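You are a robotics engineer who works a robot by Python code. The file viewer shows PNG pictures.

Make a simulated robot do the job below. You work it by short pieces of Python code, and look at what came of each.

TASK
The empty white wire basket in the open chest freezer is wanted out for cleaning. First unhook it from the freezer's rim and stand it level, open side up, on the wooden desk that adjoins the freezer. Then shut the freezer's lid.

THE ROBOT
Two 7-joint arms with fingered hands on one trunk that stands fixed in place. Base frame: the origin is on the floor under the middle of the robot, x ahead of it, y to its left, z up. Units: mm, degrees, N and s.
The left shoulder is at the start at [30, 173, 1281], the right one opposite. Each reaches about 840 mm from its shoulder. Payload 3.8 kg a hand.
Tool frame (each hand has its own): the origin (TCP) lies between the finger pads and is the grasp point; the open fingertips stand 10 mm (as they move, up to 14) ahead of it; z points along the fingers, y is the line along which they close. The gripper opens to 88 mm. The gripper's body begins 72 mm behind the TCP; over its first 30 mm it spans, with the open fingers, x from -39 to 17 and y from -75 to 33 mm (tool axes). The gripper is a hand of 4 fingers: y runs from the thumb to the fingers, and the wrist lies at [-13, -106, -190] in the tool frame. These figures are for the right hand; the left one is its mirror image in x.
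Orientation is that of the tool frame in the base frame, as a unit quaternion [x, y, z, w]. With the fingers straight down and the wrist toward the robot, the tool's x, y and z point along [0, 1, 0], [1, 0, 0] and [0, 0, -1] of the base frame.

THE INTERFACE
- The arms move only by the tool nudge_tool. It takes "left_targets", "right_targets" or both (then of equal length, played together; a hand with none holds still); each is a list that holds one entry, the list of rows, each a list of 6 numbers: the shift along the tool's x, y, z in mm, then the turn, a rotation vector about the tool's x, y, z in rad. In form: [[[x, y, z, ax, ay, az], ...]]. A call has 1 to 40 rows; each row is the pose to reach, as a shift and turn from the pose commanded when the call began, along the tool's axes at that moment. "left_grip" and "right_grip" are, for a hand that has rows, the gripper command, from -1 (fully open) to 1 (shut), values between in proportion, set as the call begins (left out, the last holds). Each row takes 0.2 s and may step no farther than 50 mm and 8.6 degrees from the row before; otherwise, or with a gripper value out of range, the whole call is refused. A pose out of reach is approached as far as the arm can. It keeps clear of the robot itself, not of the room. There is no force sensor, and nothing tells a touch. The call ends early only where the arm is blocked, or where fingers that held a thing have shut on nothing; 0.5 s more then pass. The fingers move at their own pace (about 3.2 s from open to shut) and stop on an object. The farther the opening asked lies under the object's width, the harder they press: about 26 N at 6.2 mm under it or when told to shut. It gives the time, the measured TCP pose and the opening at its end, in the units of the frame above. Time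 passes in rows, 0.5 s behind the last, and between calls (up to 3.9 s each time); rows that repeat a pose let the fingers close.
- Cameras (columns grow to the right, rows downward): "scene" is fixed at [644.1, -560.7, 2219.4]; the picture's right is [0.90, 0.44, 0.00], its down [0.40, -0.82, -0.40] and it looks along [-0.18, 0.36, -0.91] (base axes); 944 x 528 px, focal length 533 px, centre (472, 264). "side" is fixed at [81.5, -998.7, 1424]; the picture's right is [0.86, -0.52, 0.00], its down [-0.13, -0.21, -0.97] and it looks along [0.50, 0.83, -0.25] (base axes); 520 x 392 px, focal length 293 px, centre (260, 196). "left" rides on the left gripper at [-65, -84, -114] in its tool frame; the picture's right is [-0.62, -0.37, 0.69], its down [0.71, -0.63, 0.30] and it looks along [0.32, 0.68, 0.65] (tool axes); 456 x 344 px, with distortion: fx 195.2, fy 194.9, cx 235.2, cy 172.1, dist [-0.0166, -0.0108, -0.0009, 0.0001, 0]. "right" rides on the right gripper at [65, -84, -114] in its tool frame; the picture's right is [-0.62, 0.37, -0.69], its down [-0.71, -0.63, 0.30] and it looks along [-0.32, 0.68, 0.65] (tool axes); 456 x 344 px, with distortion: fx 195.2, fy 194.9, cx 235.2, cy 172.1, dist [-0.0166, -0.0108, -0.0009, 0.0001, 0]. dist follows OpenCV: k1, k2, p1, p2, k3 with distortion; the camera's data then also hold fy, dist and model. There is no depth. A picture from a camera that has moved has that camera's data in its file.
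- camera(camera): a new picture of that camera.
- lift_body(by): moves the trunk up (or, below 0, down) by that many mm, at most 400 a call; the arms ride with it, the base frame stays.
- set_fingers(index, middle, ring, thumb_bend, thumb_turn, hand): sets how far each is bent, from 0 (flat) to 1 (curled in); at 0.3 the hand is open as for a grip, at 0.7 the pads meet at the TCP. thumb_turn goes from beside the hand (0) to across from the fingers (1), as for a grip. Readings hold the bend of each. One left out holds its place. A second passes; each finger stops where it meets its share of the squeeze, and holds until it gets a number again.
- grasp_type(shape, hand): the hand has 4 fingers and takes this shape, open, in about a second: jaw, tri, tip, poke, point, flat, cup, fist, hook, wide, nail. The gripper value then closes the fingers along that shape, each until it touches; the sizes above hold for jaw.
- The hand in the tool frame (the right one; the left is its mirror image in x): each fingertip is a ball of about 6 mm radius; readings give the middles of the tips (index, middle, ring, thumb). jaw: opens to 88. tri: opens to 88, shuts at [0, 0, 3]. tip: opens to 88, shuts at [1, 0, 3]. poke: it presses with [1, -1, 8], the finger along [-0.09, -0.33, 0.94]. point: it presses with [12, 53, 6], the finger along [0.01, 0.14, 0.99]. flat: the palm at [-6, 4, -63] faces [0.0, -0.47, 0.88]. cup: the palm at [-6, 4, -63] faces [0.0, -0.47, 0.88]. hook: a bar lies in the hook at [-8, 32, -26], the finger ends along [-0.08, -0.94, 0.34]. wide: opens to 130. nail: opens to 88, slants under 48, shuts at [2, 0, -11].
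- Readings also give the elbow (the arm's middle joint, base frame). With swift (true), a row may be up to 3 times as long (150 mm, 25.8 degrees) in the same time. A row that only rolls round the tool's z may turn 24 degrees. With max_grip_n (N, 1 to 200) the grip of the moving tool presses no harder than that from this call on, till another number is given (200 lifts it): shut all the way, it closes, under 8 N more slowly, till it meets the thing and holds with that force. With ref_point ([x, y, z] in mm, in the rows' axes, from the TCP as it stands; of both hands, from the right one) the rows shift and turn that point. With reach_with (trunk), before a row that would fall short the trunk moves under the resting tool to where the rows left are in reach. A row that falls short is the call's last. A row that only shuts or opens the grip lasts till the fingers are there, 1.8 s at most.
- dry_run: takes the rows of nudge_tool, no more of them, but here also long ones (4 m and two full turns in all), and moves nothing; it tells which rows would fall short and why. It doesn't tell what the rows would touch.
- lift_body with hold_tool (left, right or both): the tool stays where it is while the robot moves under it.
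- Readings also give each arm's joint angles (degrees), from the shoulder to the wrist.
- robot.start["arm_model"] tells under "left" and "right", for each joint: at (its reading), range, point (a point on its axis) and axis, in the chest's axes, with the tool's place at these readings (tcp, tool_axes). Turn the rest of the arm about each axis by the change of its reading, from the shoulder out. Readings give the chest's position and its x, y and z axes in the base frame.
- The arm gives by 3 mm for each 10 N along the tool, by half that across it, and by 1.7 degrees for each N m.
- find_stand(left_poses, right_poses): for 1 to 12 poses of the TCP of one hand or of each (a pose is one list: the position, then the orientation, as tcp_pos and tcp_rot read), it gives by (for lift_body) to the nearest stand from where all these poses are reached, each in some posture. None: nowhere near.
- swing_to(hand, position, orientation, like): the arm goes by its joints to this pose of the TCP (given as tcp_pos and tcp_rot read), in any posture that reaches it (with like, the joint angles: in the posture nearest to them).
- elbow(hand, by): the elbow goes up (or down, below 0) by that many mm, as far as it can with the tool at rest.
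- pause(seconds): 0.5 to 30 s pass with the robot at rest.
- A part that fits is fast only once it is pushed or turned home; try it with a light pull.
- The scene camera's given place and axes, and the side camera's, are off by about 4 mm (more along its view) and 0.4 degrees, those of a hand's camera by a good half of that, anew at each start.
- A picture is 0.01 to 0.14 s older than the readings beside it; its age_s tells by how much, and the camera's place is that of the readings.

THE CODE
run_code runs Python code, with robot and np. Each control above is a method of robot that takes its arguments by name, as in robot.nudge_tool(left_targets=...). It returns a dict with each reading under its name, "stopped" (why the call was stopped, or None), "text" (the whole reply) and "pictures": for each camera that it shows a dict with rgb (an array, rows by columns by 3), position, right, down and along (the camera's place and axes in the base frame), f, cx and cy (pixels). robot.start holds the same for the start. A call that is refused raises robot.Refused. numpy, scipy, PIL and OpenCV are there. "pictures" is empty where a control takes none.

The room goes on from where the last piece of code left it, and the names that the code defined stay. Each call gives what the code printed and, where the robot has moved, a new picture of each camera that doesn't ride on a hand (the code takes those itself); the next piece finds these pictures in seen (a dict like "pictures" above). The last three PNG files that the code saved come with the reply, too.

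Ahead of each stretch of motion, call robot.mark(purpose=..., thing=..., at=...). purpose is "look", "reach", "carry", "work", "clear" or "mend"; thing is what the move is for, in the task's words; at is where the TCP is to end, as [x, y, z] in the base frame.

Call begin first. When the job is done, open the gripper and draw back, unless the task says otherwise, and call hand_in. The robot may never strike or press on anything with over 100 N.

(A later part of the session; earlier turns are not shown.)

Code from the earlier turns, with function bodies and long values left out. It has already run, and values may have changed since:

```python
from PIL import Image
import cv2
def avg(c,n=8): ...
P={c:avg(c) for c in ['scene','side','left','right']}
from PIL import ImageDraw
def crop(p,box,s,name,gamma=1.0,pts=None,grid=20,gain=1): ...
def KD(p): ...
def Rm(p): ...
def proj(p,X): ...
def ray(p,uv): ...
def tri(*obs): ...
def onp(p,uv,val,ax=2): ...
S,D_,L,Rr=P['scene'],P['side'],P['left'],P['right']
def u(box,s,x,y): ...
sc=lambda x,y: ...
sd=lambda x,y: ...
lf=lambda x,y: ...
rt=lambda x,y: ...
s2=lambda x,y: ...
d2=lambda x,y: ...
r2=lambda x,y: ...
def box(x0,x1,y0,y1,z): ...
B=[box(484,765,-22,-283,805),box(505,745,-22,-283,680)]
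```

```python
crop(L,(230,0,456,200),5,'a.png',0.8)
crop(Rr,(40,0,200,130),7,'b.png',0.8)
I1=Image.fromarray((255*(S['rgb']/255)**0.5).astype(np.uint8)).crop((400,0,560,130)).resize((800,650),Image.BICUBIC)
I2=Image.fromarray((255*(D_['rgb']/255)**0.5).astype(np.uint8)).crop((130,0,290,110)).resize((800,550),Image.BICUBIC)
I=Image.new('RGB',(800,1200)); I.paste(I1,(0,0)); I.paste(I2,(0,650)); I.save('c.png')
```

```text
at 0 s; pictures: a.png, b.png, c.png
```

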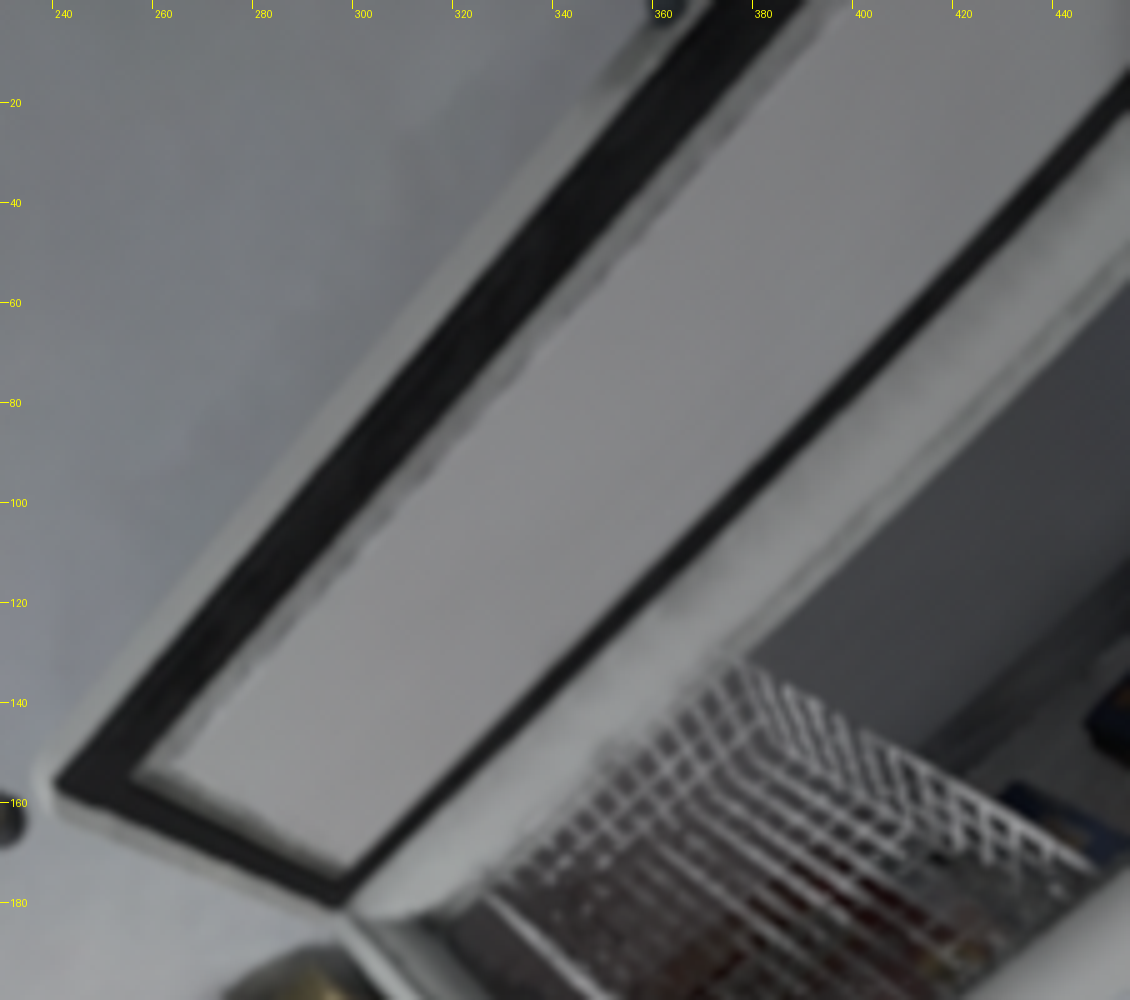

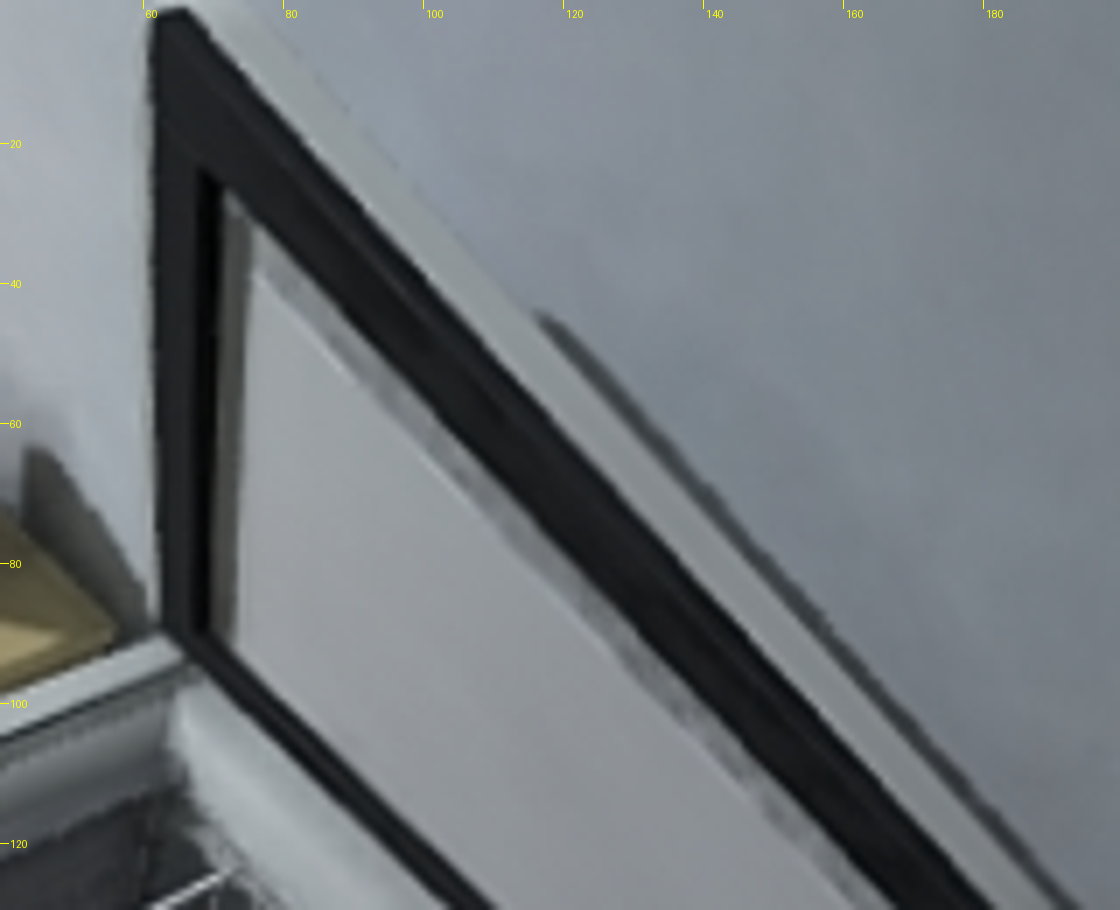

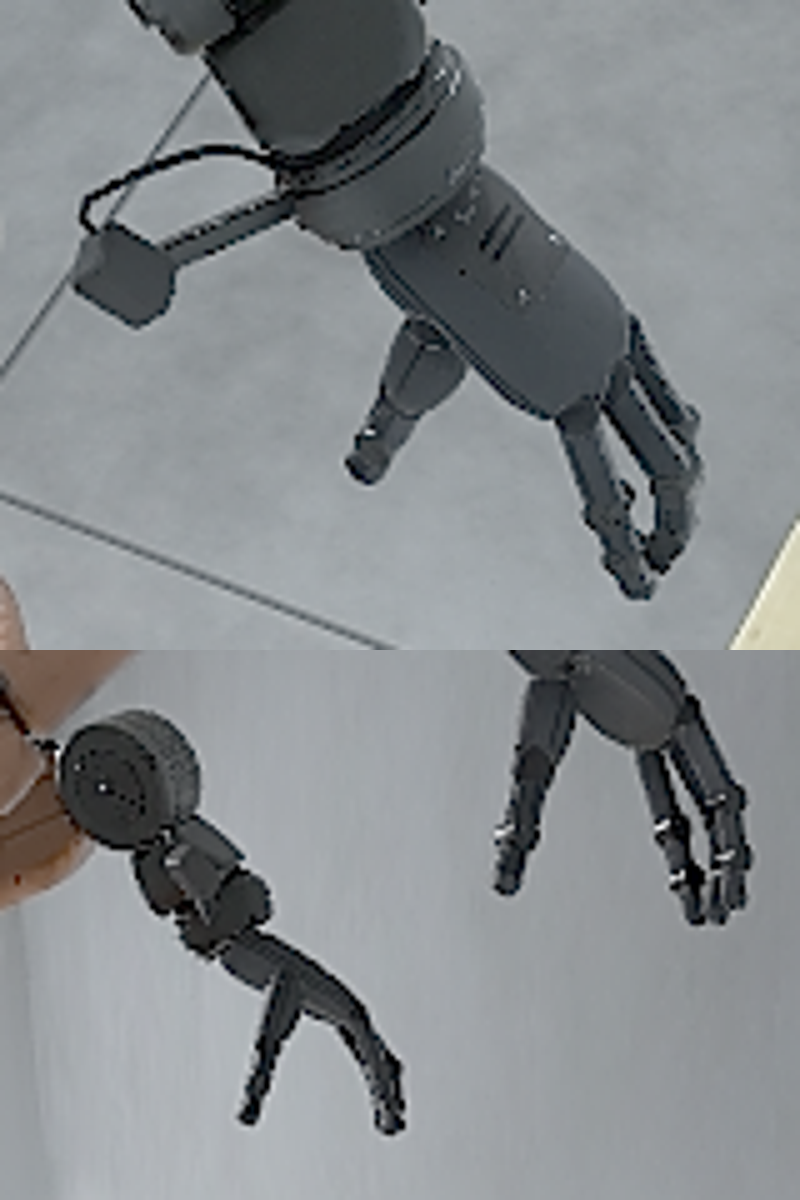

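```python
from scipy.spatial.transform import Rotation as Rot, Slerp
from scipy.optimize import least_squares
s3=lambda x,y:(S,u((450,270),7,x,y)); l3=lambda x,y:(L,u((230,0),5,x,y)); r3=lambda x,y:(Rr,u((40,0),7,x,y))
cams=[S,D_,L,Rr]
def ci(p): return [i for i,c in enumerate(cams) if c is p][0]
def adj(p,d):
    q=dict(p); Rd=Rot.from_rotvec(np.radians(d[3:])).as_matrix()
    q['position']=p['position']+d[:3]
    for k in ['right','down','along']: q[k]=Rd@p[k]
    return q
pts={'lidTL':[s2(434,90),d2(60,95),l3(52,785),r3(150,15)],
'lidBL':[d2(105,500),l3(335,912),r3(162,630)],
'lidin':[d2(85,147),l3(128,778),r3(202,168)],
'panelTL':[d2(100,180),l3(172,757),r3(250,268)],
'hl':[s2(162,922),d2(474,105),r2(275,195)],
'hlf':[d2(472,168),r2(247,212),l3(662,14)],
'hrf':[d2(739,218),r2(438,421)],
'desk':[sc(372,52),(D_,(181,283)),(L,(367,287))],
'paper':[(S,(627.5,145)),(L,(249,285)),(D_,(200.5,234.3))],
'fnl':[sc(400,122),sd(138,398),lf(630,1125)]}
names=list(pts)
# basket: x0,x1,yl,yr,z
bl=[(s3(450,140),2),(s3(980,387),2),(sd(350,510),2),(sd(730,395),2),(lf(345,565),2),(lf(680,880),2),(rt(40,632),2),(rt(490,392),2),
    (s3(200,732),3),(s3(600,928),3),(sd(620,800),3),(sd(870,702),3),(lf(950,375),3),(lf(1150,497),3),(rt(510,1000),3),(rt(650,885),3)]
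bp=[(s3(368,106),0,2),(s3(98,680),0,3),(s3(1030,408),1,2),(s3(778,1015),1,3),(sd(1108,608),1,3),(sd(785,380),1,2),(rt(520,377),1,2),(rt(870,695),1,3)]
def res(v):
    C=[adj(c,v[6*i:6*i+6]) for i,c in enumerate(cams)]; r=[]
    for i in range(4):
        k=1 if i<2 else .6
        r+=list(v[6*i:6*i+3]/(3*k))+list(v[6*i+3:6*i+6]/(.3*k))
    b=v[24:29]
    for j,n in enumerate(names):
        for p,uv in pts[n]: r+=list((proj(C[ci(p)],v[29+3*j:32+3*j])[0]-uv)/.6)
    for (p,uv),i,j in bp: r+=list((proj(C[ci(p)],[b[i],b[j],b[4]])[0]-uv)/.6)
    for (p,uv),j in bl:
        a=proj(C[ci(p)],[[x,b[j],b[4]] for x in np.linspace(480,770,12)]); k=min(10,np.argmin(np.linalg.norm(a-uv,axis=1)))
        t=a[k+1]-a[k]; t/=np.linalg.norm(t); e=np.array(uv)-a[k]; r.append((t[0]*e[1]-t[1]*e[0])/.3)
    return np.array(r)
v0=np.r_[np.zeros(24),480,766,-17,-277,797,np.concatenate([tri(*pts[n])[0] for n in names])]
o=least_squares(res,v0,loss='soft_l1',diff_step=None,x_scale='jac'); v=o.x
print(v[:24].reshape(4,6).round(2)); print('basket',v[24:29].round(1)); 
for j,n in enumerate(names): print(n,v[29+3*j:32+3*j].round(1))
CA=v[:24].reshape(4,6); Sa,Da,La,Ra=[adj(c,CA[i]) for i,c in enumerate(cams)]
print('bottom corner',tri((Sa,s3(685,1055)[1]),(Da,sd(1065,928)[1])))
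print('left wall lower line',[onp(Sa,sc(700,345)[1],z) for z in (780,790,800)],[onp(La,lf(440,790)[1],z) for z in (780,790,800)],[onp(Da,sd(520,400)[1],z) for z in (780,790,800)])
print('left rim dark line',[onp(Sa,sc(700,252)[1],z) for z in (830,840,850)],[onp(La,lf(400,860)[1],z) for z in (830,840,850)],[onp(Da,sd(460,310)[1],z) for z in (830,840,850)])
AM=robot.start['arm_model']
def fk(h,q):
    m=AM[h]; R=np.eye(3); t=np.zeros(3); ps=[]
    for i in range(7):
        p=np.array(m['point'][i]); a=np.array(m['axis'][i]); ps.append(R@p+t)
        Ri=Rot.from_rotvec(a/np.linalg.norm(a)*np.radians(q[i]-m['at'][i])).as_matrix()
        t=t+R@(p-Ri@p); R=R@Ri
    return R@np.array(m['tcp'])+t, R@np.array(m['tool_axes']).T, np.array(ps)
def ik(h,p,R,q0,cz):
    lo,hi=np.array(AM[h]['range']).T
    def f(q):
        a,b,_=fk(h,q); return np.r_[a+[0,0,cz]-p,300*Rot.from_matrix(b@R.T).as_rotvec(),0.03*(q-q0)]
    o=least_squares(f,np.clip(q0,lo+.01,hi-.01),bounds=(lo,hi)); return o.x,np.linalg.norm(o.fun[:6])
def gR(h,pitch,roll):
    s=1 if h=='right' else -1
    y=np.array([0,s,0.]); z=np.array([0,0,-1.]); R0=np.array([np.cross(y,z),y,z]).T
    return Rot.from_euler('y',-pitch,degrees=True).as_matrix()@Rot.from_euler('x',-s*roll,degrees=True).as_matrix()@R0
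def pose(p,R): return [float(x) for x in list(p)+list(Rot.from_matrix(R).as_quat())]
print(gR('left',20,10).round(2),gR('right',20,10).round(2))
for pit in (10,15,20):
  for ro in (0,10):
    print(pit,ro,robot.find_stand(left_poses=[pose(p,gR('left',pit,ro)) for p in ([620,-17,778],[600,-17,1030],[545,455,1030],[545,455,895])],right_poses=[pose(p,gR('right',pit,ro)) for p in ([620,-277,778],[600,-277,1030],[545,195,1030],[545,195,895])])['text'])
```

```text
[[-0.01  0.07 -2.8  -0.13 -0.21  0.27]
 [ 0.24 -2.45  3.5   0.   -0.05 -0.  ]
 [-1.64  0.3  -1.66  0.02  0.09 -0.21]
 [ 1.45  0.37  1.46  0.14 -0.16  0.  ]]
basket [ 482.2  766.6  -21.3 -282.1  797.6]
lidTL [ 732.5   68.1 1275.5]
lidBL [787.   69.1 892. ]
lidin [ 741.    45.6 1231.1]
panelTL [ 745.8   23.8 1207.6]
hl [ 753.7 -377.  1312.2]
hlf [ 760.  -374.5 1275.1]
hrf [ 760.8 -553.9 1276. ]
desk [374.7 151.4 749. ]
paper [636.9 630.  754.6]
fnl [424.7  70.9 839.3]
bottom corner (array([ 752.9, -280.6,  628. ]), [0.2, 0.2])
left wall lower line [array([630.4,  47.3, 780. ]), array([630.5,  43.1, 790. ]), array([630.6,  38.8, 800. ])] [array([610.2,  33.7, 780. ]), array([607.1,  32.5, 790. ]), array([603.9,  31.4, 800. ])] [array([641.8,  63.6, 780. ]), array([633.1,  47.2, 790. ]), array([624.5,  30.7, 800. ])]
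left rim dark line [array([609.4,  78.3, 830. ]), array([609.6,  73.7, 840. ]), array([609.9,  69. , 850. ])] [array([580. ,  68.5, 830. ]), array([577. ,  66.8, 840. ]), array([574.1,  65.1, 850. ])] [array([618.5,  90.3, 830. ]), array([609.5,  72. , 840. ]), array([600.5,  53.8, 850. ])]
[[ 0.94  0.06  0.34]
 [ 0.   -0.98  0.17]
 [ 0.34 -0.16 -0.93]] [[-0.94  0.06  0.34]
 [ 0.    0.98 -0.17]
 [-0.34 -0.16 -0.93]]
10 0 by: None
10 10 by: None
15 0 by: None
15 10 by: None
20 0 by: None
20 10 by: None
at 0 s; pictures: scene, side
```

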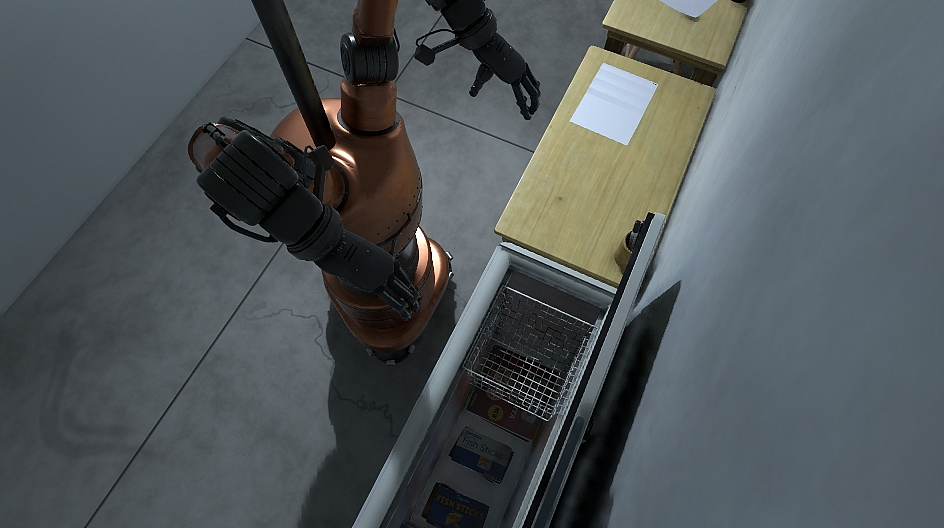

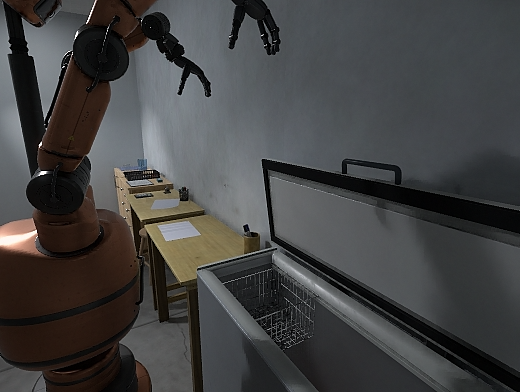

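```python
import time
t=time.time()
for pit,ro in ((20,0),(20,10),(30,10),(30,0)):
    out=[]
    for h,ps in (('left',([620,-21,778],[600,-21,1030],[545,455,1030],[545,455,900])),('right',([620,-282,778],[600,-282,1030],[545,195,1030],[545,195,900]))):
        for p in ps:
            out.append(robot.find_stand(**{h+'_poses':[pose(p,gR(h,pit,ro))]})['text'])
    print(pit,ro,out,time.time()-t)
for cz in (1000,1080):
  for h,ps in (('left',([620,-21,778],[600,-21,1030],[545,455,1030],[545,455,900])),('right',([620,-282,778],[600,-282,1030],[545,195,1030],[545,195,900]))):
    q=np.array(AM[h]['at'])
    for p in ps:
        q,e=ik(h,np.array(p),gR(h,20,10),q,cz); print(cz,h,p,q.round(0),round(e,1),(fk(h,q)[2][3]+[0,0,cz]).round(0))
```

```text
20 0 ['by: -200.0', 'by: 0.0', 'by: None', 'by: None', 'by: -200.0', 'by: 0.0', 'by: 0.0', 'by: -200.0'] 1.2024331092834473
20 10 ['by: -200.0', 'by: 0.0', 'by: 0.0', 'by: -200.0', 'by: -200.0', 'by: 0.0', 'by: 0.0', 'by: -200.0'] 2.1246378421783447
30 10 ['by: -200.0', 'by: 0.0', 'by: 0.0', 'by: -200.0', 'by: -200.0', 'by: 0.0', 'by: 0.0', 'by: -200.0'] 3.0695199966430664
30 0 ['by: -200.0', 'by: 0.0', 'by: 0.0', 'by: -200.0', 'by: -200.0', 'by: -100.0', 'by: -100.0', 'by: -200.0'] 4.022063970565796
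1000 left [620, -21, 778] [  9.  69.  37.  71. -51.  35. -57.] 0.0 [ 341.  227. 1074.]
1000 left [600, -21, 1030] [  1.  51.  47.  60. -41.  63. -57.] 0.0 [ 296.  216. 1180.]
1000 left [545, 455, 1030] [  41.   50.   57.   26.  -31.   98. -112.] 0.1 [ 244.  379. 1130.]
1000 left [545, 455, 900] [  56.   53.   58.   54.  -30.   76. -113.] 0.0 [ 203.  429. 1099.]
1000 right [620, -282, 778] [  36.   60.   36.   65.  -24.   48. -104.] 0.0 [ 279. -367. 1074.]
1000 right [600, -282, 1030] [ 29.  42.  41.  52. -19.  76. -96.] 0.0 [ 246. -336. 1179.]
1000 right [545, 195, 1030] [-26.  57.  29.  51. -34.  59. -46.] 0.0 [ 280.  -90. 1189.]
1000 right [545, 195, 900] [-22.  61.  24.  68. -38.  39. -41.] 0.0 [ 301. -102. 1163.]
1080 left [620, -21, 778] [ 10.  78.  35.  67. -56.  30. -58.] 0.1 [ 350.  220. 1103.]
1080 left [600, -21, 1030] [  6.  54.  46.  71. -45.  52. -54.] 0.0 [ 306.  236. 1238.]
1080 left [545, 455, 1030] [  54.   51.   61.   48.  -32.   83. -111.] 0.0 [ 209.  420. 1193.]
1080 left [545, 455, 900] [  60.   60.   59.   58.  -35.   68. -114.] 0.0 [ 202.  442. 1138.]
1080 right [620, -282, 778] [  38.   70.   36.   61.  -27.   44. -107.] 0.0 [ 290. -366. 1100.]
1080 right [600, -282, 1030] [ 35.  44.  42.  65. -20.  63. -97.] 0.0 [ 242. -358. 1241.]
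1080 right [545, 195, 1030] [-23.  58.  26.  64. -35.  46. -43.] 0.0 [ 291. -102. 1258.]
1080 right [545, 195, 900] [-21.  67.  19.  71. -40.  29. -39.] 0.0 [ 314.  -91. 1214.]
at 0 s; pictures: scene, side
```

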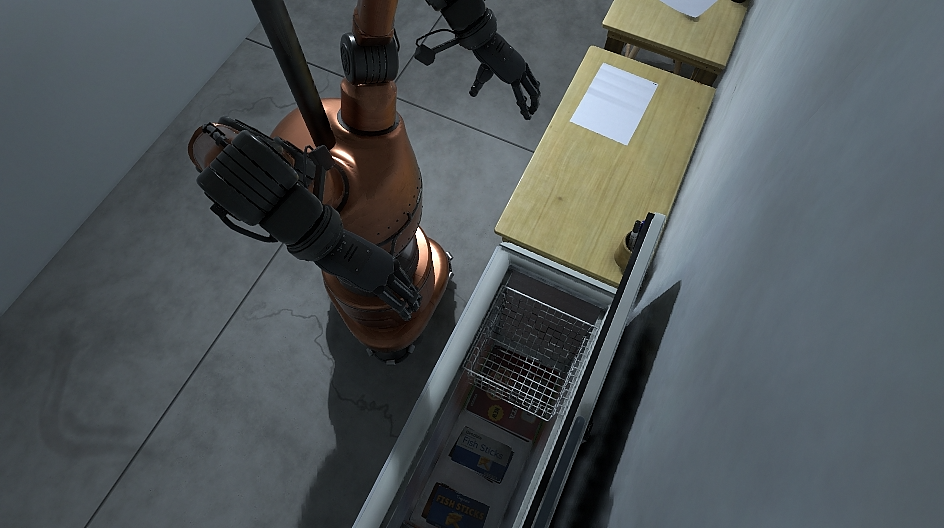

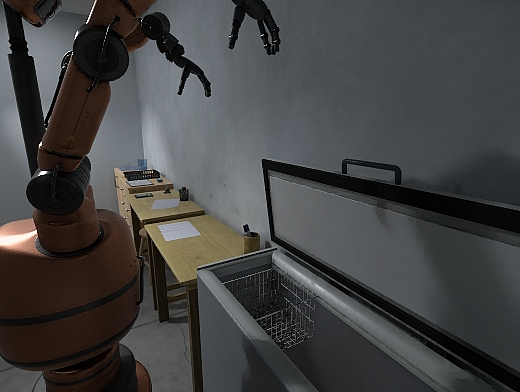

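```python
for pit,ro in ((20,10),(20,15),(25,10),(25,15)):
  for X,Y in ((545,325),(535,310)):
    lp=[pose(p,gR('left',pit,ro)) for p in ([622,-21,778],[600,-21,1025],[X,Y+130,1025],[X,Y+130,900])]
    rp=[pose(p,gR('right',pit,ro)) for p in ([622,-282,778],[600,-282,1025],[X,Y-130,1025],[X,Y-130,900])]
    print(pit,ro,X,Y,robot.find_stand(left_poses=lp)['text'],robot.find_stand(right_poses=rp)['text'],robot.find_stand(left_poses=lp,right_poses=rp)['text'])
```

```text
20 10 545 325 by: -100.0 by: -200.0 by: None
20 10 535 310 by: -100.0 by: -200.0 by: -200.0
20 15 545 325 by: -100.0 by: -100.0 by: -100.0
20 15 535 310 by: -100.0 by: -100.0 by: -100.0
25 10 545 325 by: -100.0 by: -100.0 by: -100.0
25 10 535 310 by: -100.0 by: -100.0 by: -100.0
25 15 545 325 by: -100.0 by: -100.0 by: -100.0
25 15 535 310 by: -100.0 by: -100.0 by: -100.0
at 0 s; pictures: scene, side
```

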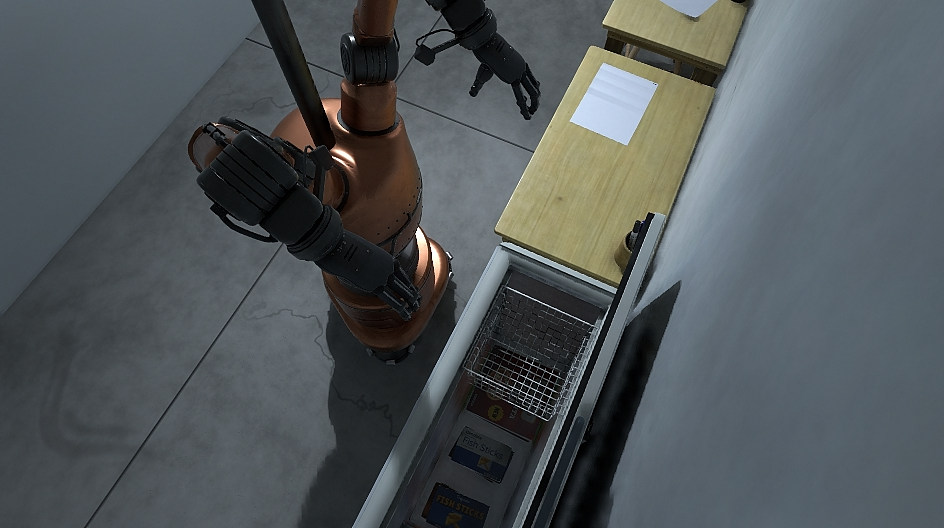

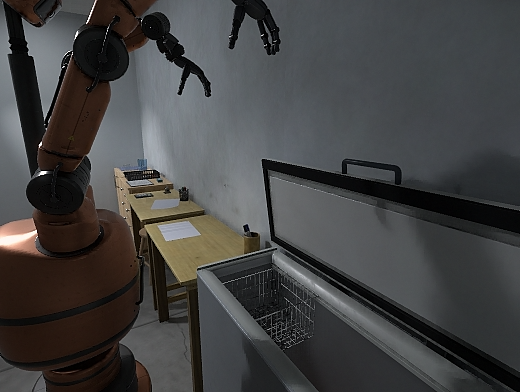

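```python
from scipy.interpolate import CubicSpline, PchipInterpolator
def meas(r,h): return np.array(r[h+'_tcp_pos'],float),Rot.from_quat(r[h+'_tcp_rot']).as_matrix()
def rows(c,ps,Rs):
    p0,R0=c
    return [[[float(x) for x in np.r_[R0.T@(p-p0),Rot.from_matrix(R0.T@R).as_rotvec()]] for p,R in zip(ps,Rs)]]
def ease(n,a=.25):
    t=np.linspace(0,1,1001); v=np.minimum(1,np.minimum(t,1-t)/a); s=np.cumsum(v); s/=s[-1]
    return np.interp(np.arange(1,n+1)/n,t,s)
def bez(cp,s):
    from math import comb
    cp=np.array(cp,float); n=len(cp)-1; t=np.linspace(0,1,400)[:,None]
    X=sum(comb(n,i)*t**i*(1-t)**(n-i)*cp[i] for i in range(n+1))
    l=np.r_[0,np.cumsum(np.linalg.norm(np.diff(X,axis=0),axis=1))]+1e-9*np.arange(400); l/=l[-1]
    return np.array([np.interp(s,l,X[:,k]) for k in range(3)]).T
def slerp(R0,R1,s): return Slerp([0,1],Rot.from_matrix([R0,R1]))(np.clip(s,0,1)).as_matrix()
def steps(rw):
    a=np.vstack([np.zeros(6),rw[0]]); Rs=Rot.from_rotvec(a[:,3:])
    return np.linalg.norm(np.diff(a[:,:3],axis=0),axis=1).max().round(1),np.degrees((Rs[:-1].inv()*Rs[1:]).magnitude().max()).round(1)
GR={h:gR(h,20,15) for h in ('left','right')}
robot.mark(purpose='reach',thing='white wire basket',at=[622,-21,778])
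r=robot.lift_body(by=-150); print(r['text'])
cmd={h:meas(r,h) for h in GR}
hov={'left':np.array([618,-23,875.]),'right':np.array([618,-280,875.])}
s=ease(18); plan={}
for h in GR:
    p0=cmd[h][0]
    ps=bez([p0,p0*.5+hov[h]*.5+[20,0,0],hov[h]+[-10,0,120],hov[h]],s); Rs=slerp(cmd[h][1],GR[h],s/.92)
    plan[h]=(ps,Rs); print(steps(rows(cmd[h],ps,Rs)))
print(robot.dry_run(**{h+'_targets':rows(cmd[h],*plan[h]) for h in plan})['text'])
```

```text
clock: 2.4
left_tcp_pos: [428.5, -0.9, 1366.6]
left_tcp_rot: [0.706, 0.708, 0.0, 0.001]
left_finger_gap: 87.4
left_shape: jaw
left_bend: [0.3, 0.3, 0.3, 0.3, 0.97]
left_fingertips: [[-5.4, 49.4, 2.4], [8.4, 50.5, 2.3], [23.2, 50.6, 0.1], [0.1, -49.5, 0.8]]
left_joint angles: [-41.3, 15.8, 5.7, 72.7, -41.2, 78.9, 43.4]
left_elbow: [119.0, 199.3, 1444.1]
right_tcp_pos: [432.5, -385.2, 1431.7]
right_tcp_rot: [0.707, 0.707, 0.0, 0.001]
right_finger_gap: 87.7
right_shape: jaw
right_bend: [0.3, 0.3, 0.3, 0.3, 0.97]
right_fingertips: [[5.0, 48.5, 2.2], [-9.1, 49.9, 3.2], [-22.7, 49.8, 0.2], [-0.1, -49.6, 0.9]]
right_joint angles: [12.2, 14.3, 8.0, 30.8, -14.7, 94.9, -18.5]
right_elbow: [142.2, -296.7, 1411.0]
trunk travel left (down, up): [-138.0, 452.0]
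chest position: [-0.5, 1.0, 1130.0]
chest axes: [[1.0, 0.0, 0.0002], [0.0, 1.0, 0.0], [-0.0002, 0.0, 1.0]]
(np.float64(39.2), np.float64(7.3))
(np.float64(44.3), np.float64(7.3))
every row is in reach
left fingertips at the last pose, as now bent (base frame): [[618.0, -70.0, 859.0], [632.0, -71.0, 863.0], [644.0, -72.0, 870.0], [614.0, 25.0, 886.0]]
right fingertips at the last pose, as now bent (base frame): [[617.0, -232.0, 861.0], [630.0, -231.0, 864.0], [643.0, -230.0, 872.0], [612.0, -327.0, 887.0]]
at 2 s; pictures: scene, side
```

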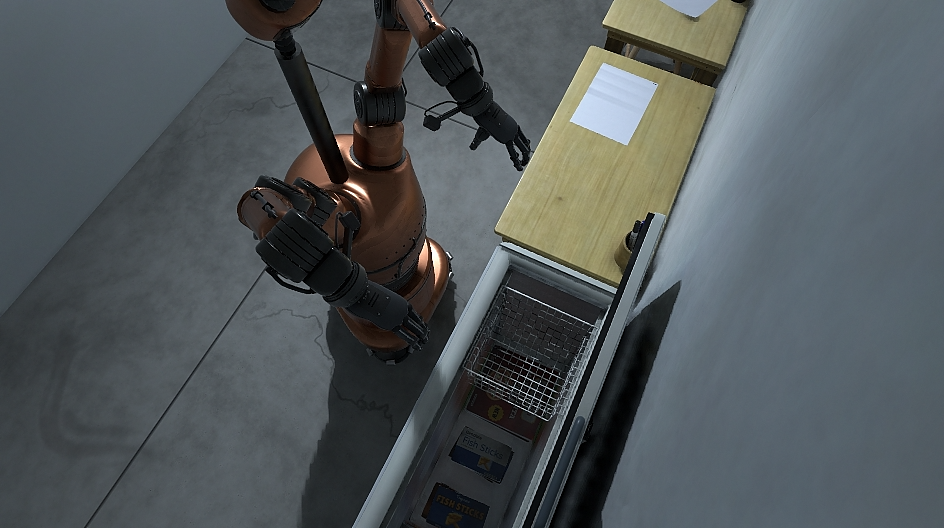

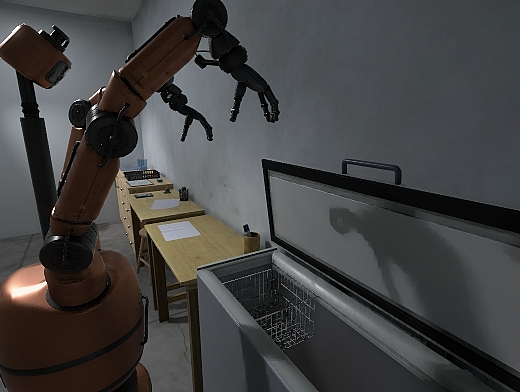

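```python
R1=avg('right',4); L1=avg('left',4)
def go(plan,**kw):
    global last
    r=robot.nudge_tool(**{h+'_targets':rows(cmd[h],*plan[h]) for h in plan},**kw); last=r
    for h in plan:
        cmd[h]=(np.array(plan[h][0][-1]),np.array(plan[h][1][-1])); m=meas(r,h)
        print(h,'err',(m[0]-cmd[h][0]).round(1),np.degrees(Rot.from_matrix(m[1]@cmd[h][1].T).as_rotvec()).round(1))
    print(r['stopped']); print(r['text']); return r
def dry(plan):
    for h in plan: print(h,len(plan[h][0]),steps(rows(cmd[h],*plan[h])))
    print(robot.dry_run(**{h+'_targets':rows(cmd[h],*plan[h]) for h in plan})['text'])
r=go(plan,left_grip=0.0,right_grip=0.0)
L2=avg('left',4);R2=avg('right',4)
B=[box(482.2,766.6,-21.3,-282.1,797.6),box(496,753,-21.3,-282.1,628)]
def dens(b): return np.vstack([np.linspace(b[i],b[i+1],20) for i in range(len(b)-1)])
def vis(p,Ls):
    out=[]
    for b in Ls:
        X=dens(b); c=(X-p['position'])@Rm(p).T; ok=(c[:,2]>0)&(np.hypot(c[:,0],c[:,1])<1.7*c[:,2])
        out+=[X[i:i+2] for i in range(0,len(X)-1,2) if ok[i] and ok[i+1]]
    return out
crop(L2,(0,0,456,344),3,'a.png',0.8,pts=vis(L2,B)); crop(R2,(0,0,456,344),3,'b.png',0.8,pts=vis(R2,B))
```

```text
left err [ 0.   0.  -0.7] [-0.2  0.2 -0.2]
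right err [-2.7  2.4  1.6] [ 0.3  0.1 -0.1]
None
clock: 7.0
left_tcp_pos: [618.0, -23.0, 874.3]
left_tcp_rot: [0.977, 0.021, 0.171, -0.127]
left_finger_gap: 43.2
left_shape: jaw
left_bend: [0.5, 0.5, 0.5, 0.5, 1.0]
left_fingertips: [[-4.9, 27.9, 3.2], [8.3, 28.4, 2.6], [22.9, 27.6, 0.2], [0.1, -28.7, 1.8]]
left_joint angles: [0.3, 69.3, 23.0, 69.9, -42.7, 29.7, -57.4]
left_elbow: [342.4, 189.3, 1213.2]
right_tcp_pos: [615.3, -277.6, 876.6]
right_tcp_rot: [0.024, 0.977, -0.126, 0.171]
right_finger_gap: 43.5
right_shape: jaw
right_bend: [0.5, 0.5, 0.5, 0.52, 1.0]
right_fingertips: [[4.3, 28.1, 3.5], [-8.6, 28.0, 2.9], [-23.1, 28.0, 0.5], [0.5, -28.2, 2.2]]
right_joint angles: [27.4, 57.6, 18.1, 69.0, -9.7, 38.4, -110.1]
right_elbow: [293.5, -337.1, 1225.1]
left joints allow a turn about the tool's z of: [40.0, -170.0]
right joints allow a turn about the tool's z of: [260.0, -70.0]
trunk travel left (down, up): [-138.0, 452.0]
chest position: [0.5, -0.0, 1130.0]
chest axes: [[1.0, 0.0, -0.0003], [0.0, 1.0, 0.0001], [0.0003, -0.0001, 1.0]]
at 7 s; pictures: scene, side, a.png, b.png
```

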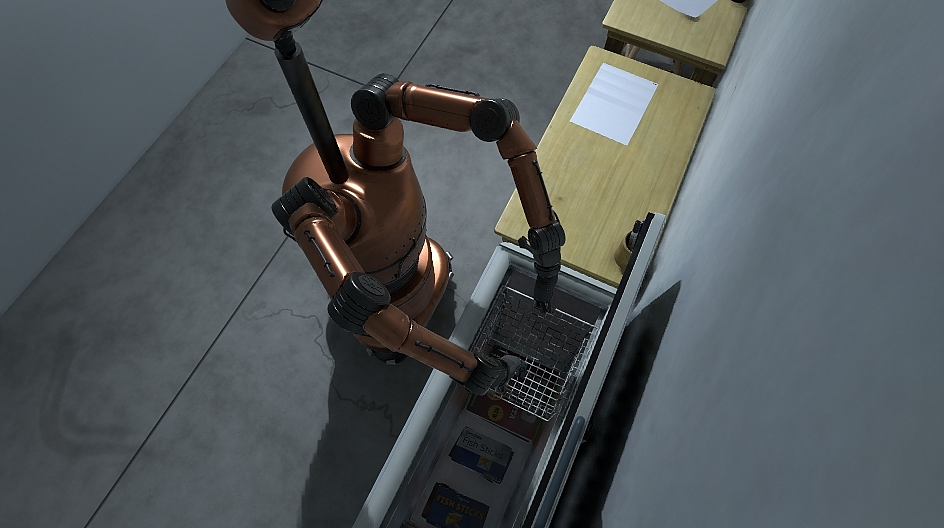

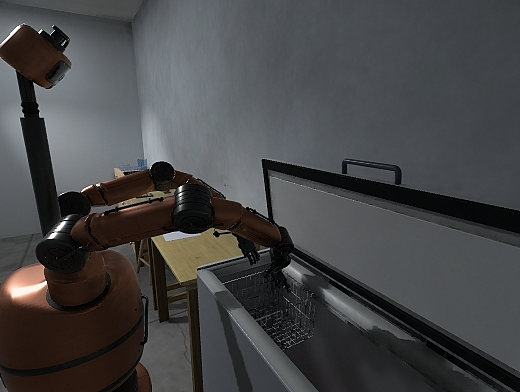

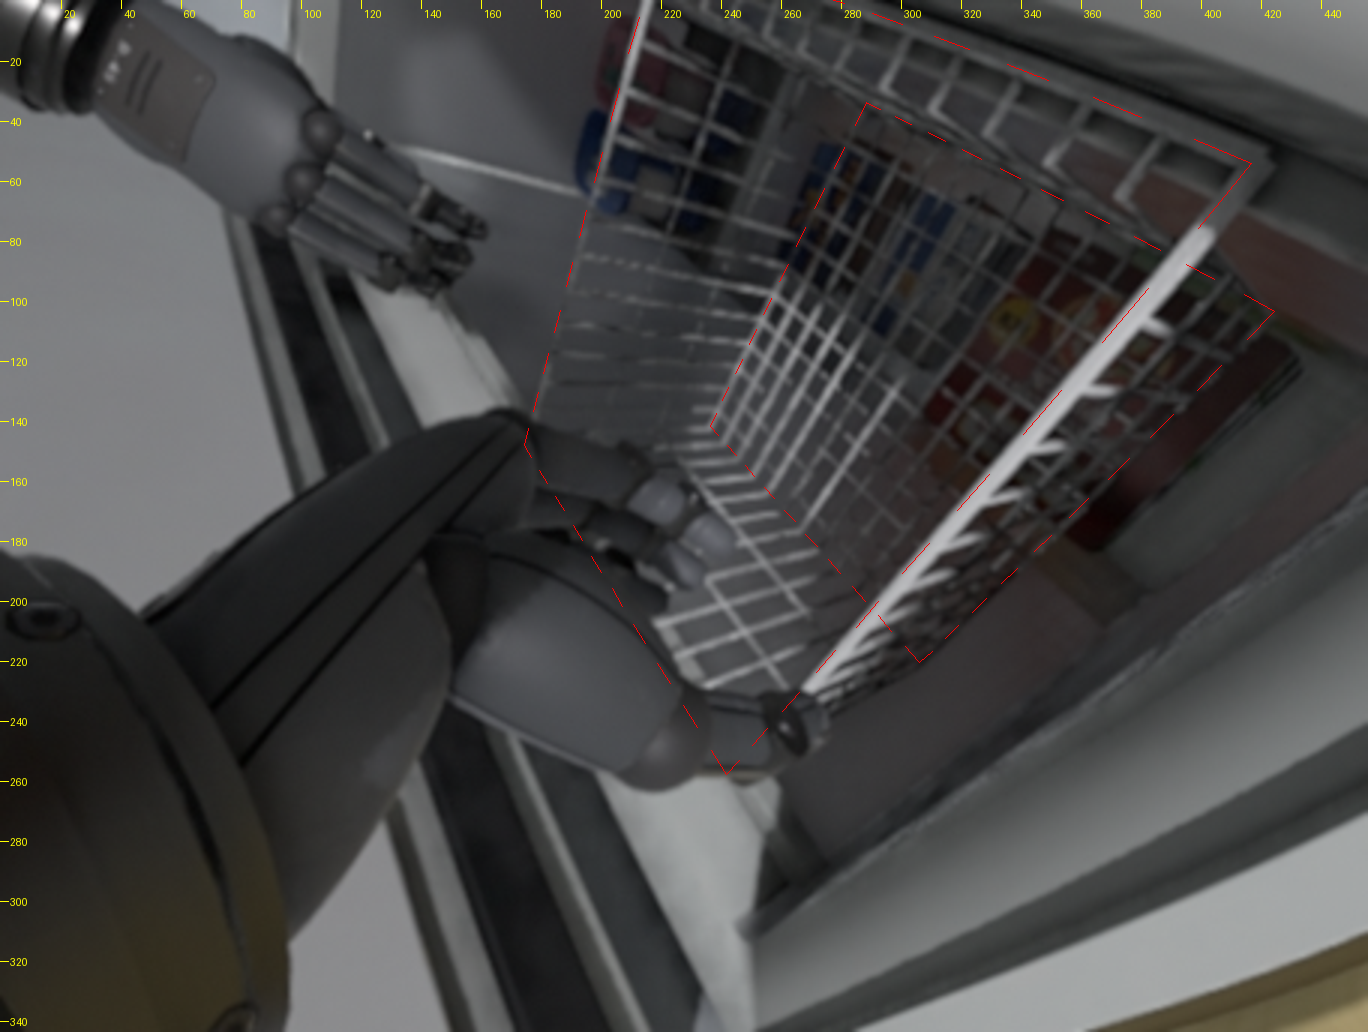

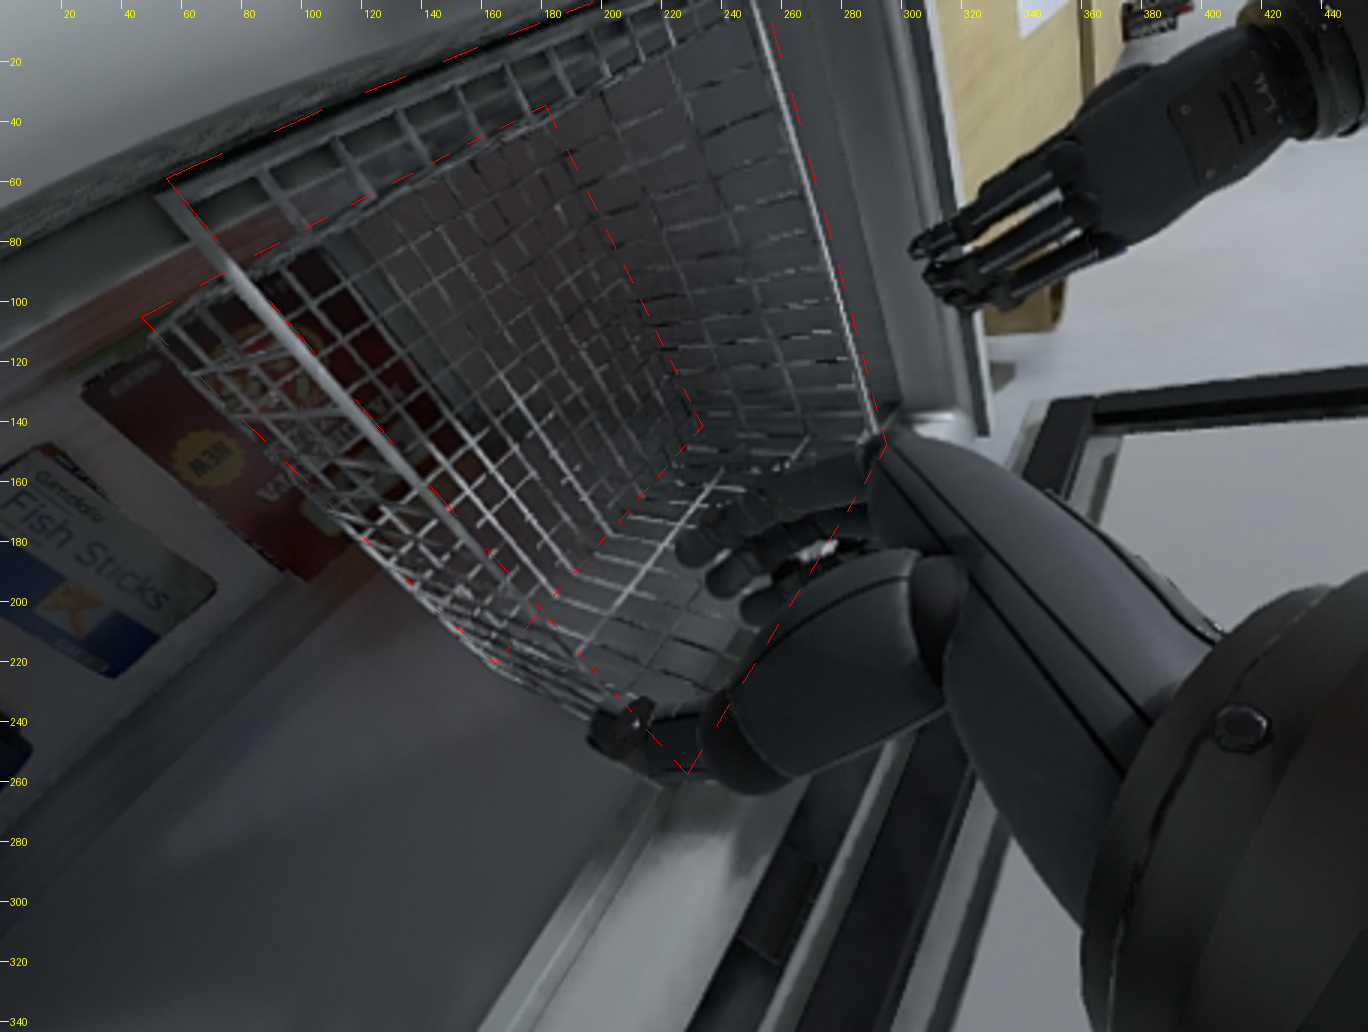

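```python
L2=avg('left',4);R2=avg('right',4)
rr=robot.camera(camera='side'); print(rr.get('left_tcp_pos'),rr.get('right_tcp_pos'))
def hadj(p,h):
    p0,d=(L,CA[2]) if h=='left' else (Rr,CA[3]); T=Rm(p).T@Rm(p0)
    return adj(p,np.r_[T@d[:3],T@d[3:]])
f3=lambda x,y:u((0,0),3,x,y)
def xline(obs,ax=0):
    k=[i for i in range(3) if i!=ax]; A=[];b=[]
    for p,uv in obs:
        o,d=ray(p,uv); n=np.array([d[k[1]],-d[k[0]]]); n/=np.linalg.norm(n); A.append(n); b.append(n@o[k])
    x=np.linalg.lstsq(np.array(A),np.array(b),rcond=None)[0]; return x.round(1),(np.array(A)@x-b).round(1)
for l,r_ in ((L2,R2),(hadj(L2,'left'),hadj(R2,'right'))):
    a=xline([(l,f3(1200,240)),(l,f3(810,690)),(r_,f3(756,5)),(r_,f3(876,425))]); print('left rim',a)
    b=xline([(l,f3(648,5)),(l,f3(599,180)),(l,f3(541,400)),(r_,f3(237,282)),(r_,f3(420,487))]); print('right rim',b)
    print('corners',onp(l,f3(1262,160),a[0][1]),onp(r_,f3(163,198),b[0][1]))
    print('wires',[onp(l,f3(*q),a[0][1])[0] for q in [(1135,315),(1075,388),(1020,450),(975,503),(935,547),(900,587)]])
    print('side rim top inner edge',xline([(l,f3(1100,925)),(l,f3(1340,820)),(r_,f3(930,10)),(r_,f3(958,170))]))
    print('side rim top outer edge',xline([(l,f3(1200,1008)),(l,f3(1350,940)),(r_,f3(941,10)),(r_,f3(968,170))]))
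    print('side inner edge',xline([(l,f3(900,835)),(l,f3(1300,560)),(r_,f3(815,10)),(r_,f3(885,380))]))
for h,y in (('left',-21),('right',-283)):
    s_=1 if h=='right' else -1
    for q in ([65*s_,-84,-114],[17*s_,-75,-72],[17*s_,-75,-102],[0,-28,2],[5*s_,6,3],[-9*s_,6,3],[-23*s_,6,0],[0,-7,3]): print(h,q,(np.array([624,y,777])+GR[h]@q).round(0))
```

```text
None None
left rim (array([-20.3, 792.4]), array([-0.3,  0.3, -0.5,  0.5]))
right rim (array([-284. ,  793.7]), array([-0.1, -0.3,  0.4, -0.2,  0.2]))
corners [479.9 -21.4 792.4] [ 484.5 -284.5  793.7]
wires [np.float64(518.5), np.float64(540.4), np.float64(562.3), np.float64(583.4), np.float64(603.9), np.float64(624.4)]
side rim top inner edge (array([ 76.6, 836.1]), array([-0.3,  0.3, -0.9,  0.9]))
side rim top outer edge (array([ 96.4, 835.2]), array([ 1. , -1. , -1.1,  1.1]))
side inner edge (array([ 43.6, 780.2]), array([-1. ,  1.3,  6.3, -6.4]))
left rim (array([-17.4, 793.6]), array([-0.1,  0.1, -0.2,  0.2]))
right rim (array([-281. ,  792.2]), array([-0. , -0.3,  0.3, -0.2,  0.2]))
corners [480.8 -18.2 793.6] [ 483.  -281.6  792.2]
wires [np.float64(518.9), np.float64(540.5), np.float64(562.1), np.float64(582.9), np.float64(603.1), np.float64(623.4)]
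side rim top inner edge (array([ 77.6, 838.3]), array([-0.3,  0.3, -0.8,  0.8]))
side rim top outer edge (array([ 96.9, 837.7]), array([ 1., -1., -1.,  1.]))
side inner edge (array([ 45.6, 782.1]), array([-1.3,  1.5,  6.5, -6.6]))
left [-65, -84, -114] [518.  31. 879.]
left [-17, -75, -72] [578.  33. 855.]
left [-17, -75, -102] [568.  25. 882.]
left [0, -28, 2] [622.   7. 782.]
left [-5, 6, 3] [621. -26. 771.]
left [9, 6, 3] [634. -26. 776.]
left [23, 6, 0] [646. -27. 783.]
left [0, -7, 3] [624. -13. 776.]
right [65, -84, -114] [ 518. -335.  879.]
right [17, -75, -72] [ 578. -337.  855.]
right [17, -75, -102] [ 568. -329.  882.]
right [0, -28, 2] [ 622. -311.  782.]
right [5, 6, 3] [ 621. -278.  771.]
right [-9, 6, 3] [ 634. -278.  776.]
right [-23, 6, 0] [ 646. -277.  783.]
right [0, -7, 3] [ 624. -291.  776.]
at 7 s; pictures: none, as the robot has not moved
```

```python
print(L2['position']-GR['left']@[-65,-84,-114],R2['position']-GR['right']@[65,-84,-114])
G={'left':np.array([624,-19.5,774.]),'right':np.array([624,-282,774.])}
s=ease(6,.35)
plan={h:(bez([cmd[h][0],G[h]+[0,0,40],G[h]],s),[GR[h]]*6) for h in G}
r=go(plan)
L3=avg('left',4);R3=avg('right',4)
crop(L3,(0,0,456,344),2,'a.png',0.7); crop(R3,(0,0,456,344),2,'b.png',0.7)
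```

```text
[619.07754602 -22.73239827 874.72687587] [ 616.07754602 -280.16760173  876.42687587]
left err [-0.8 -1.1 -0.5] [-0.   0.2 -0.2]
right err [-3.   1.6  3. ] [ 0.3  0.1 -0. ]
None
clock: 8.8
left_tcp_pos: [623.2, -20.6, 773.5]
left_tcp_rot: [0.977, 0.021, 0.171, -0.128]
left_finger_gap: 43.2
left_shape: jaw
left_bend: [0.5, 0.5, 0.5, 0.5, 1.0]
left_fingertips: [[-4.9, 27.9, 3.2], [8.3, 28.4, 2.6], [22.9, 27.6, 0.2], [0.1, -28.7, 1.8]]
left_joint angles: [2.4, 82.8, 21.4, 60.1, -44.2, 24.9, -61.8]
left_elbow: [353.1, 177.6, 1137.4]
right_tcp_pos: [621.0, -280.4, 777.0]
right_tcp_rot: [0.023, 0.977, -0.126, 0.171]
right_finger_gap: 43.5
right_shape: jaw
right_bend: [0.5, 0.5, 0.5, 0.52, 1.0]
right_fingertips: [[4.3, 28.1, 3.5], [-8.6, 28.0, 2.9], [-23.1, 28.0, 0.5], [0.5, -28.2, 2.2]]
right_joint angles: [29.6, 72.0, 18.3, 58.6, -11.2, 35.2, -114.9]
right_elbow: [311.7, -333.9, 1141.8]
left joints allow a turn about the tool's z of: [30.0, -80.0]
right joints allow a turn about the tool's z of: [220.0, -40.0]
trunk travel left (down, up): [-138.0, 452.0]
chest position: [0.5, -0.0, 1130.0]
chest axes: [[1.0, 0.0, -0.0004], [0.0, 1.0, 0.0001], [0.0004, -0.0001, 1.0]]
at 9 s; pictures: scene, side, a.png, b.png
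```

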